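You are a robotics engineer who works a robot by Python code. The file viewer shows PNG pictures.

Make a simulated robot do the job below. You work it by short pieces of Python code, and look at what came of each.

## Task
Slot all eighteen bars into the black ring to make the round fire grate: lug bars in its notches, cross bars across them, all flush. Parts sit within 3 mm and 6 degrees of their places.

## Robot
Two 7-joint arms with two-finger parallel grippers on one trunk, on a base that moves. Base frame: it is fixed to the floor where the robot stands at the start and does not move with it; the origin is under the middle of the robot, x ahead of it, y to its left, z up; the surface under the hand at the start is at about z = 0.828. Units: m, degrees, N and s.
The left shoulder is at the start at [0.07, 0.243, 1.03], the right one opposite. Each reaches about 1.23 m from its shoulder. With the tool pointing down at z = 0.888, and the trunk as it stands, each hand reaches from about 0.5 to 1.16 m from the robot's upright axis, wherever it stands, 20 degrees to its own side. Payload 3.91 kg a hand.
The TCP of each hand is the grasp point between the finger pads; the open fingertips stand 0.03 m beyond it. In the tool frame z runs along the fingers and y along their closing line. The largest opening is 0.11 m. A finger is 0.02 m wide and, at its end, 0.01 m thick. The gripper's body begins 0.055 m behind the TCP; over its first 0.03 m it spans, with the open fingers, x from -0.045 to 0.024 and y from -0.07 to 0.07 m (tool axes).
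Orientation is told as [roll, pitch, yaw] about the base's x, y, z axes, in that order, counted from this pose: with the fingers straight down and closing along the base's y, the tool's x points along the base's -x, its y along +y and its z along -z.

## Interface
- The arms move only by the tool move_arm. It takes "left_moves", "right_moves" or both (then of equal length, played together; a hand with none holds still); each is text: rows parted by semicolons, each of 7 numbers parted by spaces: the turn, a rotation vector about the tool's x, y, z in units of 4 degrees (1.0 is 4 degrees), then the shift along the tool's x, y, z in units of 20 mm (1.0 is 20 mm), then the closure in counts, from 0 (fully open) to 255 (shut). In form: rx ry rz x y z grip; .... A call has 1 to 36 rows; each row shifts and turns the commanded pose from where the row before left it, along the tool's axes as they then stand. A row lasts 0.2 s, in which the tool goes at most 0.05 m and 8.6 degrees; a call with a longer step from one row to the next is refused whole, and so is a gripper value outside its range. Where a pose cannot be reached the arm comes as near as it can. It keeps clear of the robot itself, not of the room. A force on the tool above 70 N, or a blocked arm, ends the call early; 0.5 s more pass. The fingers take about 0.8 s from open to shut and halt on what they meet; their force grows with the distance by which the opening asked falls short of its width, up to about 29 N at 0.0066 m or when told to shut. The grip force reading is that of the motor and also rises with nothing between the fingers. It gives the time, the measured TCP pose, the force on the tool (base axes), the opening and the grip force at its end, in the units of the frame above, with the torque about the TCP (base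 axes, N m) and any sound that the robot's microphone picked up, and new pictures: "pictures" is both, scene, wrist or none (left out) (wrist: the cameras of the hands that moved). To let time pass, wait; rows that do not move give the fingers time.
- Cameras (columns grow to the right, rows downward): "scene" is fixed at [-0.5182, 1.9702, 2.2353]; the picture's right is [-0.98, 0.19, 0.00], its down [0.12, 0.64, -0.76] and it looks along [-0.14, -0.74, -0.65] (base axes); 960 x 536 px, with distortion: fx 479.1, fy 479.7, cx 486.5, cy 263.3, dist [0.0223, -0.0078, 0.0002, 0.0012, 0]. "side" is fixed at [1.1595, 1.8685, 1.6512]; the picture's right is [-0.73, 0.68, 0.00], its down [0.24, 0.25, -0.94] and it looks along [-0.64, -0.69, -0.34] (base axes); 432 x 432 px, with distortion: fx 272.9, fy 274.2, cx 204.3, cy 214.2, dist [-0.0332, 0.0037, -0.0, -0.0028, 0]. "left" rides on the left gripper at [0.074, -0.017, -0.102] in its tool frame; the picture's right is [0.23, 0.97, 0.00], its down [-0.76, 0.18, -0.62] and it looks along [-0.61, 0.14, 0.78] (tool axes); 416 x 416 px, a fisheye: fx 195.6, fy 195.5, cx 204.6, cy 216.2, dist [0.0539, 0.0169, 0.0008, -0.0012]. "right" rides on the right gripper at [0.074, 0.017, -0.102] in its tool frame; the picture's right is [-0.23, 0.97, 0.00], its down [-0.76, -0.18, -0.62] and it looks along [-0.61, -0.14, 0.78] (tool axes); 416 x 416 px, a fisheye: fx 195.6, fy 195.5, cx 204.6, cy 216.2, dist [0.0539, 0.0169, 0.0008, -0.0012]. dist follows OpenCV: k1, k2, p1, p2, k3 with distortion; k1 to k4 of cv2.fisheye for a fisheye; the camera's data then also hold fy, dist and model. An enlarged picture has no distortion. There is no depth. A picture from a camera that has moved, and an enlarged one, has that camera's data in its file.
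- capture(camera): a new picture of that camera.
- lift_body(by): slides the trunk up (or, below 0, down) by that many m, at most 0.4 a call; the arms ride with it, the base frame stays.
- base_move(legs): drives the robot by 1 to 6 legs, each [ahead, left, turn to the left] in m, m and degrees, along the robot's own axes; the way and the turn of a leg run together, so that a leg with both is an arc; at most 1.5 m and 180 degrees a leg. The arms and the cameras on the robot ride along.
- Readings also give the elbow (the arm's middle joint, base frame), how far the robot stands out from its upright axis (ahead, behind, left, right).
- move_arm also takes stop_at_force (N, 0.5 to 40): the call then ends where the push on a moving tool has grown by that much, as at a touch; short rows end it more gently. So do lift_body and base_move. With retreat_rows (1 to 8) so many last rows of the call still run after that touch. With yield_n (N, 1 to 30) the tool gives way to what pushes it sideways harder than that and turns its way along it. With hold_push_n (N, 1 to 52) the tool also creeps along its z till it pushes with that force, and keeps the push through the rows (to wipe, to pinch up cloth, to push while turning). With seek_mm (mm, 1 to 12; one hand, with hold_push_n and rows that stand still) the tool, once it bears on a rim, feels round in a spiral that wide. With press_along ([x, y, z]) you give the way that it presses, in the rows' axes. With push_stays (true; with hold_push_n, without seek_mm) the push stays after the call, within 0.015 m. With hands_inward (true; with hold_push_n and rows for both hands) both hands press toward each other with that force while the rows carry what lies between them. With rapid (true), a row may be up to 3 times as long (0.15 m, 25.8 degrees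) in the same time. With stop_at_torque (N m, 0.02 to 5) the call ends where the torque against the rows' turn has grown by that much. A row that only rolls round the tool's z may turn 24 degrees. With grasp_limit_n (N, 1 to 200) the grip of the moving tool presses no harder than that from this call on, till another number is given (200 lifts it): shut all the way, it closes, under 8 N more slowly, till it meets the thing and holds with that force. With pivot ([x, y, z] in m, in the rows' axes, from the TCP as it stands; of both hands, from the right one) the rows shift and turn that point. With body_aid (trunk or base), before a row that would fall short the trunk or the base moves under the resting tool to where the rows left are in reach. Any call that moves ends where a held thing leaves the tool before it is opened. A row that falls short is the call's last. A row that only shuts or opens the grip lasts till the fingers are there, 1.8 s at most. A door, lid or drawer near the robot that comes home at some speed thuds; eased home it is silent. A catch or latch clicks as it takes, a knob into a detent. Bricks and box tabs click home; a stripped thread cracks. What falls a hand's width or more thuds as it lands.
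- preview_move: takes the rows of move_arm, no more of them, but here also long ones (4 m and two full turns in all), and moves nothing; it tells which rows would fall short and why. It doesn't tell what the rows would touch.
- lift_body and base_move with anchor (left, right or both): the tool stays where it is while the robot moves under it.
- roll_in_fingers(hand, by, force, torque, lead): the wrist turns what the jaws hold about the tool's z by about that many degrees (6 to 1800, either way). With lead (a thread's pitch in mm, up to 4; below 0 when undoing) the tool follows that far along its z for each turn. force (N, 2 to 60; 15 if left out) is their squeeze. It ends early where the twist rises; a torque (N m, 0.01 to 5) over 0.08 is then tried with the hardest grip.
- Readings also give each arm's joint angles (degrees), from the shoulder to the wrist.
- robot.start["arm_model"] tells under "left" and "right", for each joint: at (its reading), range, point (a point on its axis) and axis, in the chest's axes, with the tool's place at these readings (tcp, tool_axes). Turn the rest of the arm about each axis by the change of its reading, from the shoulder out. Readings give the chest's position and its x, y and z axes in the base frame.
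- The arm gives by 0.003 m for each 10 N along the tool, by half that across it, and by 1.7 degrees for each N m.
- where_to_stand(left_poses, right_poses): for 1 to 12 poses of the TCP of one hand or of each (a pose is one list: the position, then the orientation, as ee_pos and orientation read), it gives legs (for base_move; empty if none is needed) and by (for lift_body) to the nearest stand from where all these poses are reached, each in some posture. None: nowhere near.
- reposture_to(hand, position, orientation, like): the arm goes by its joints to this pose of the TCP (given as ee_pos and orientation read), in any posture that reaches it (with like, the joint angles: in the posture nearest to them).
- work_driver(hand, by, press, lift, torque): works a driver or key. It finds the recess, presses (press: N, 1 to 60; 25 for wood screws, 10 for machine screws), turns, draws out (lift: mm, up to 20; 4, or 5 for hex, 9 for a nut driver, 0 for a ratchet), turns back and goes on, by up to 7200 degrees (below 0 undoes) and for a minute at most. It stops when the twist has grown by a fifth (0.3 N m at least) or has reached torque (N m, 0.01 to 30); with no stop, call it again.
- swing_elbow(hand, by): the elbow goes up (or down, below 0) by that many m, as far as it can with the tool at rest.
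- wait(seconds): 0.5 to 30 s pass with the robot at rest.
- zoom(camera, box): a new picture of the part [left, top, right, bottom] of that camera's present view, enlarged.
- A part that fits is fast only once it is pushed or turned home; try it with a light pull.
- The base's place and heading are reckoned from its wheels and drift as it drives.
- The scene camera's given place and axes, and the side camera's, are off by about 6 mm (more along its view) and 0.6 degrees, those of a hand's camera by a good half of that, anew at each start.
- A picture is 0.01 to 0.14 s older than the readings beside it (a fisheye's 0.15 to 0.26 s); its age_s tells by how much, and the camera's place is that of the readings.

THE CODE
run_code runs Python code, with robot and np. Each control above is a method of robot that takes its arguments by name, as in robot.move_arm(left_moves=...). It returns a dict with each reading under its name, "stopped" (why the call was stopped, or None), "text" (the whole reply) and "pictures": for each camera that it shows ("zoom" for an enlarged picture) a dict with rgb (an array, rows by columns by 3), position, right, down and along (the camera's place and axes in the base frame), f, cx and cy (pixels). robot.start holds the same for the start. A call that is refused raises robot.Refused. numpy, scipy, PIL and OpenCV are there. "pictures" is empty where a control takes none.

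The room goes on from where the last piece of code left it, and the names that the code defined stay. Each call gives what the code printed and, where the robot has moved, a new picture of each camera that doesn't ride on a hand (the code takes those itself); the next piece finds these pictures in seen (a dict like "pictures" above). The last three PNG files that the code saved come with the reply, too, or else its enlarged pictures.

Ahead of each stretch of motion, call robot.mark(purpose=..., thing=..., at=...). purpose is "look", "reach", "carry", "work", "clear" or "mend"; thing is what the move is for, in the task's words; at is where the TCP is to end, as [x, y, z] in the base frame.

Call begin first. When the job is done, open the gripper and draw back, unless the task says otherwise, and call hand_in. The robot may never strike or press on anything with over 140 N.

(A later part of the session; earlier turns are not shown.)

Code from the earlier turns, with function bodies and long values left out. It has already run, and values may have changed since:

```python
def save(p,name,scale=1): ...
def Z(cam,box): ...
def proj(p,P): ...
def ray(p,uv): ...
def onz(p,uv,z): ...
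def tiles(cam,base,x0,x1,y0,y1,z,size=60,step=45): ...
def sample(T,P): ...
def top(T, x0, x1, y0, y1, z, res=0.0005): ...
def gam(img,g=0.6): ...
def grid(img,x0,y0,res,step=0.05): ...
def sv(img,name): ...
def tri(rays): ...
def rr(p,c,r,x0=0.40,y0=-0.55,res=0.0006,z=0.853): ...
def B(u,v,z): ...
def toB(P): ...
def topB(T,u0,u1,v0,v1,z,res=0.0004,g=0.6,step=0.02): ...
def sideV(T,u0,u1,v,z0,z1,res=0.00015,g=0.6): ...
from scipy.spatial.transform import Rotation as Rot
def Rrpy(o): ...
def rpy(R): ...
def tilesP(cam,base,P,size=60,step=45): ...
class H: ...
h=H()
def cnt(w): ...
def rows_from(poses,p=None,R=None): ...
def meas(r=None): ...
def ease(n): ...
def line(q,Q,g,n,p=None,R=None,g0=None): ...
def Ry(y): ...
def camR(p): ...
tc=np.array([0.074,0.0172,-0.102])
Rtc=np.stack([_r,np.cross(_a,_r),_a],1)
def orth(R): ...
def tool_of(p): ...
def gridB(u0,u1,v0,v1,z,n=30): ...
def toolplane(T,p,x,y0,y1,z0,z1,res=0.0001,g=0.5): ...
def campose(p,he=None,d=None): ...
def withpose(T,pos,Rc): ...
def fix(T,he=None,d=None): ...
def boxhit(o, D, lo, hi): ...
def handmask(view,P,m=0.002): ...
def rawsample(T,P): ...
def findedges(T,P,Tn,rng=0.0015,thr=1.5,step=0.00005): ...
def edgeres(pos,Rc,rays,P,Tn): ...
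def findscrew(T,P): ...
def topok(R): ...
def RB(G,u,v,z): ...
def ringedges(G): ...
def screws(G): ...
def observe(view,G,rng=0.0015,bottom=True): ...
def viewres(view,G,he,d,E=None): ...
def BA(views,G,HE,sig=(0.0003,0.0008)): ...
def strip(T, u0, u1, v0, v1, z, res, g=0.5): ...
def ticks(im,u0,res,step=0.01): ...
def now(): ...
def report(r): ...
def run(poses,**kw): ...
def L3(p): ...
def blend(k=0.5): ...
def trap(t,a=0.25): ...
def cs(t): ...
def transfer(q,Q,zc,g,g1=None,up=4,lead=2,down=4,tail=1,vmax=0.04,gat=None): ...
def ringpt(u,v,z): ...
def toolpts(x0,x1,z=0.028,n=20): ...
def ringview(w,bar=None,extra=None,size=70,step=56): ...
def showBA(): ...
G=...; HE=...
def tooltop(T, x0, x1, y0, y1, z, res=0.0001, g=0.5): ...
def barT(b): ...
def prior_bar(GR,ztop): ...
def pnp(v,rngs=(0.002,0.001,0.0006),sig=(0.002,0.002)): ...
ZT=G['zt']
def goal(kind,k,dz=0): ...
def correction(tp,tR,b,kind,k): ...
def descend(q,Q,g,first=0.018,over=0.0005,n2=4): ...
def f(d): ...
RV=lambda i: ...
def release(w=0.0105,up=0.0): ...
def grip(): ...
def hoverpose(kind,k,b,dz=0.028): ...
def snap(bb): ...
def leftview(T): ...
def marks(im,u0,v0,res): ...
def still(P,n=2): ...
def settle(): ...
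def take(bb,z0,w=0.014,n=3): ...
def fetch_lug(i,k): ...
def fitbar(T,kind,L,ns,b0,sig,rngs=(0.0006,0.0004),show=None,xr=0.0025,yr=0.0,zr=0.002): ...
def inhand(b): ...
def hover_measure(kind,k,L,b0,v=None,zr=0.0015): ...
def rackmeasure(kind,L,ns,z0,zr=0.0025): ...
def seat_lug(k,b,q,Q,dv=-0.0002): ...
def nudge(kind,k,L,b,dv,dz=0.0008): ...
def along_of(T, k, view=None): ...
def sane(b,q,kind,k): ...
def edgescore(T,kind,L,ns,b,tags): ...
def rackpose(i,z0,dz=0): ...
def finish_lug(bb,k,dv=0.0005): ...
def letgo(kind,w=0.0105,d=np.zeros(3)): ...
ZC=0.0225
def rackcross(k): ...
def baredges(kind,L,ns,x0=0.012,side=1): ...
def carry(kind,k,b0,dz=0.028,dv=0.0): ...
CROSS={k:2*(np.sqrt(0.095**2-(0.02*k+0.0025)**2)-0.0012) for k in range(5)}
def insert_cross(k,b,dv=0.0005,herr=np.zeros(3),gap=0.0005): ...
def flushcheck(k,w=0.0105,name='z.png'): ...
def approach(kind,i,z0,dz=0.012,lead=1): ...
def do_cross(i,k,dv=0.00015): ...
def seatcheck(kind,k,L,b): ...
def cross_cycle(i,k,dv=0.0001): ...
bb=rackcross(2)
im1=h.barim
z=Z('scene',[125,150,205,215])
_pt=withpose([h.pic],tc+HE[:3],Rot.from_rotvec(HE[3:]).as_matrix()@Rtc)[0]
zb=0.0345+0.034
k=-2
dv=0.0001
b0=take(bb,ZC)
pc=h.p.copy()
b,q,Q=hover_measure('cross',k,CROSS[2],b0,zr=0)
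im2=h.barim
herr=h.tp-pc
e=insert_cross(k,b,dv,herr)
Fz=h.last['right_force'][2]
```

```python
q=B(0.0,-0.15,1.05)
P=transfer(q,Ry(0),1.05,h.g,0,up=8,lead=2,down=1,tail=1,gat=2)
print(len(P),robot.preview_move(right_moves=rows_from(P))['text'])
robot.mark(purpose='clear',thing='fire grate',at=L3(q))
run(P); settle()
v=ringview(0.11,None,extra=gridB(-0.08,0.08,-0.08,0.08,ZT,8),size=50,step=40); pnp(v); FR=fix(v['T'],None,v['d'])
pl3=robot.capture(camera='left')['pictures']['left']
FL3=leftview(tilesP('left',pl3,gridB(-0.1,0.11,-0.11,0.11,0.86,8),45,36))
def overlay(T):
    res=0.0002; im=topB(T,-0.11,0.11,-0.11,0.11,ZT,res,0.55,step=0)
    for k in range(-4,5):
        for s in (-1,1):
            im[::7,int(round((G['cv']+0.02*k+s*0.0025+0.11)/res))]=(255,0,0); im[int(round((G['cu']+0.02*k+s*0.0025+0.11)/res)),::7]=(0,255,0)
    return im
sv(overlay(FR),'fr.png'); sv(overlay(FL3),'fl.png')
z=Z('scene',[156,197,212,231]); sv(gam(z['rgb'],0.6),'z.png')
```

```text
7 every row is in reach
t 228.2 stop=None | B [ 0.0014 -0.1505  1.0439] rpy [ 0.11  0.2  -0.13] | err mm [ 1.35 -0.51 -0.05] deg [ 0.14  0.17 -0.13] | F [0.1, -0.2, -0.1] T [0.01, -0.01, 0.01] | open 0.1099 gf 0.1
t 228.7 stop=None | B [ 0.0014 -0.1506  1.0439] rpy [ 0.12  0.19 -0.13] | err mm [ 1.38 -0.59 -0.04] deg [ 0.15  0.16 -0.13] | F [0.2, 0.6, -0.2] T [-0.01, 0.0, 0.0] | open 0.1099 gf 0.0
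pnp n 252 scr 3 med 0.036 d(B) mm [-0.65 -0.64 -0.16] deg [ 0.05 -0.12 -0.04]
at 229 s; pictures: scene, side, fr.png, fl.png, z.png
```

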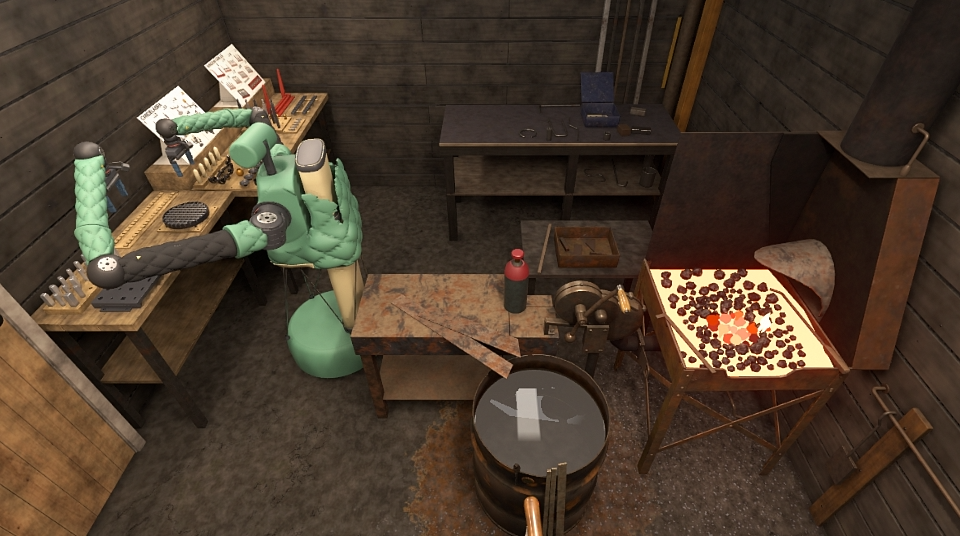

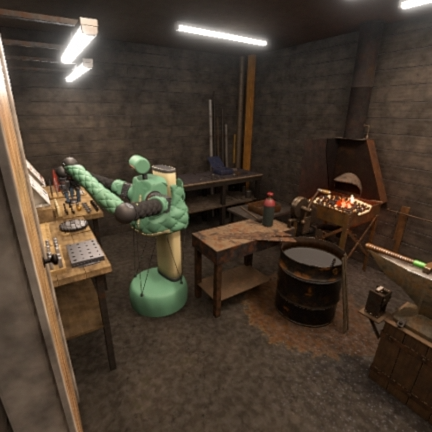

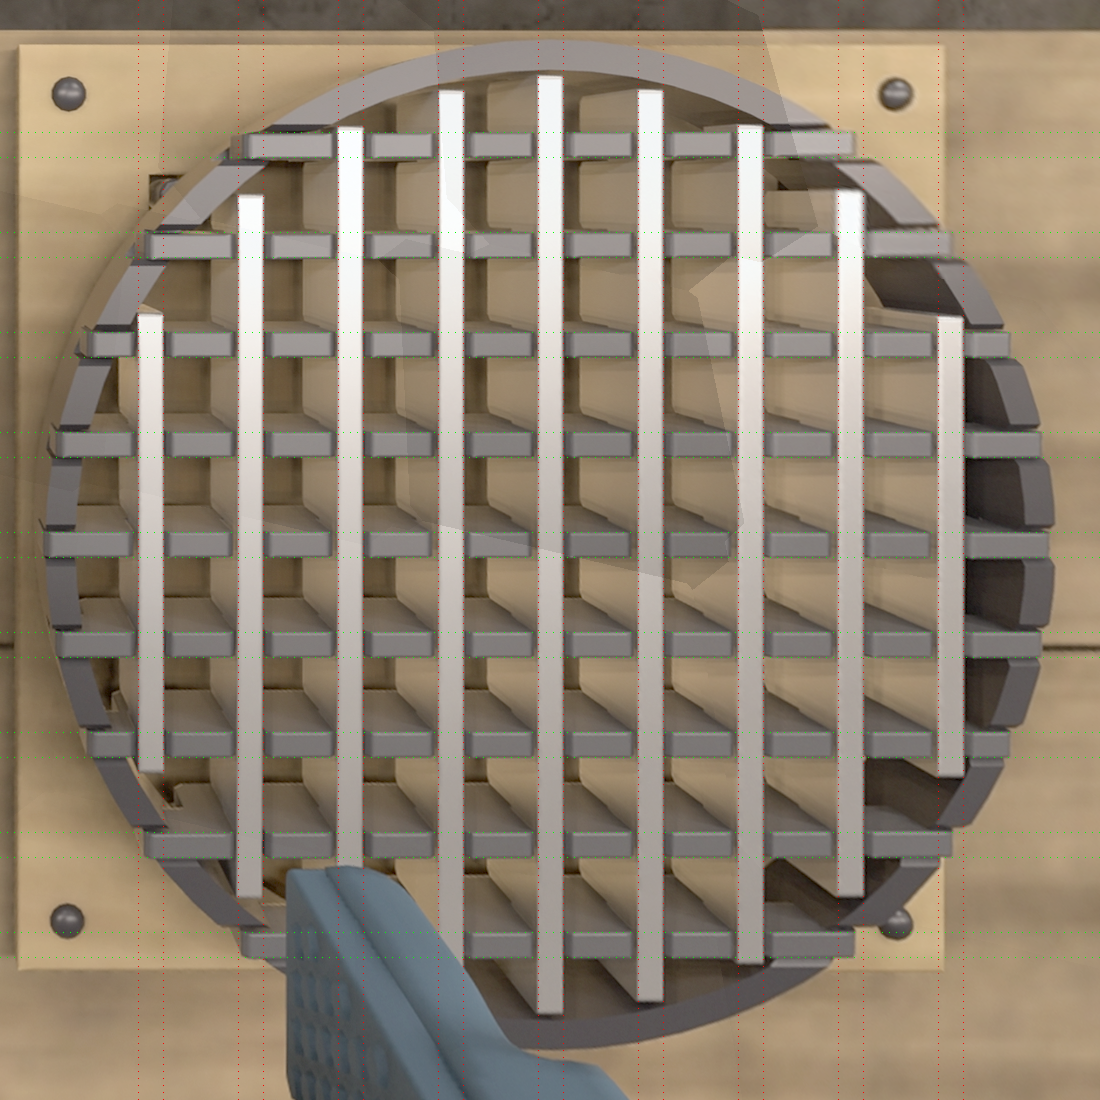

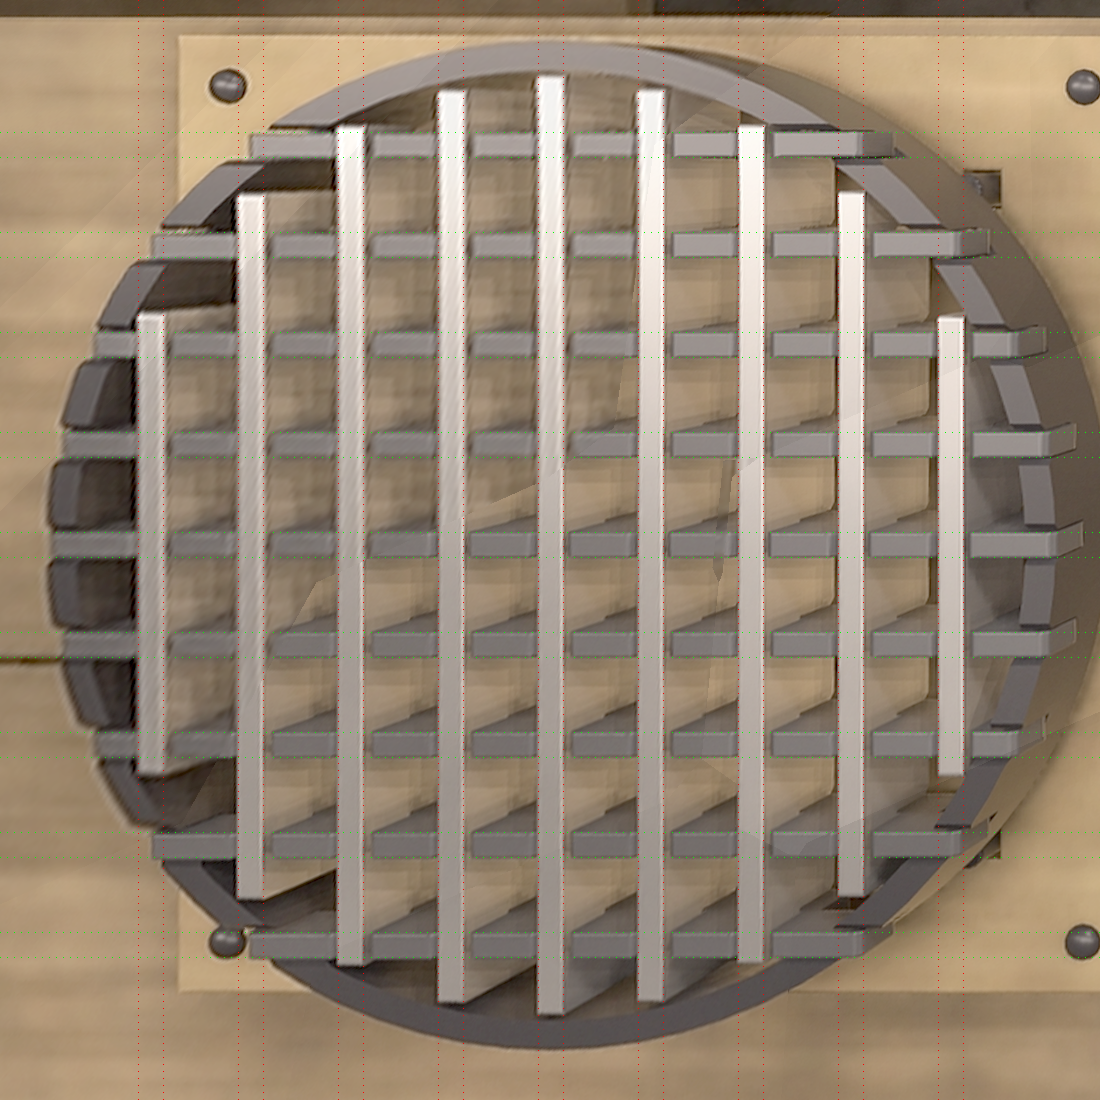

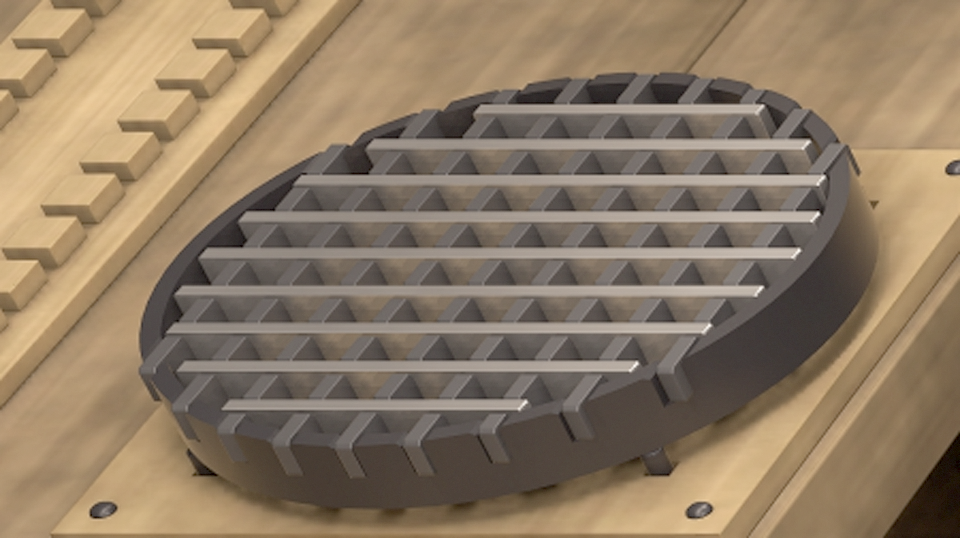

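Request:
hand_in()

```text
Handed in.
```

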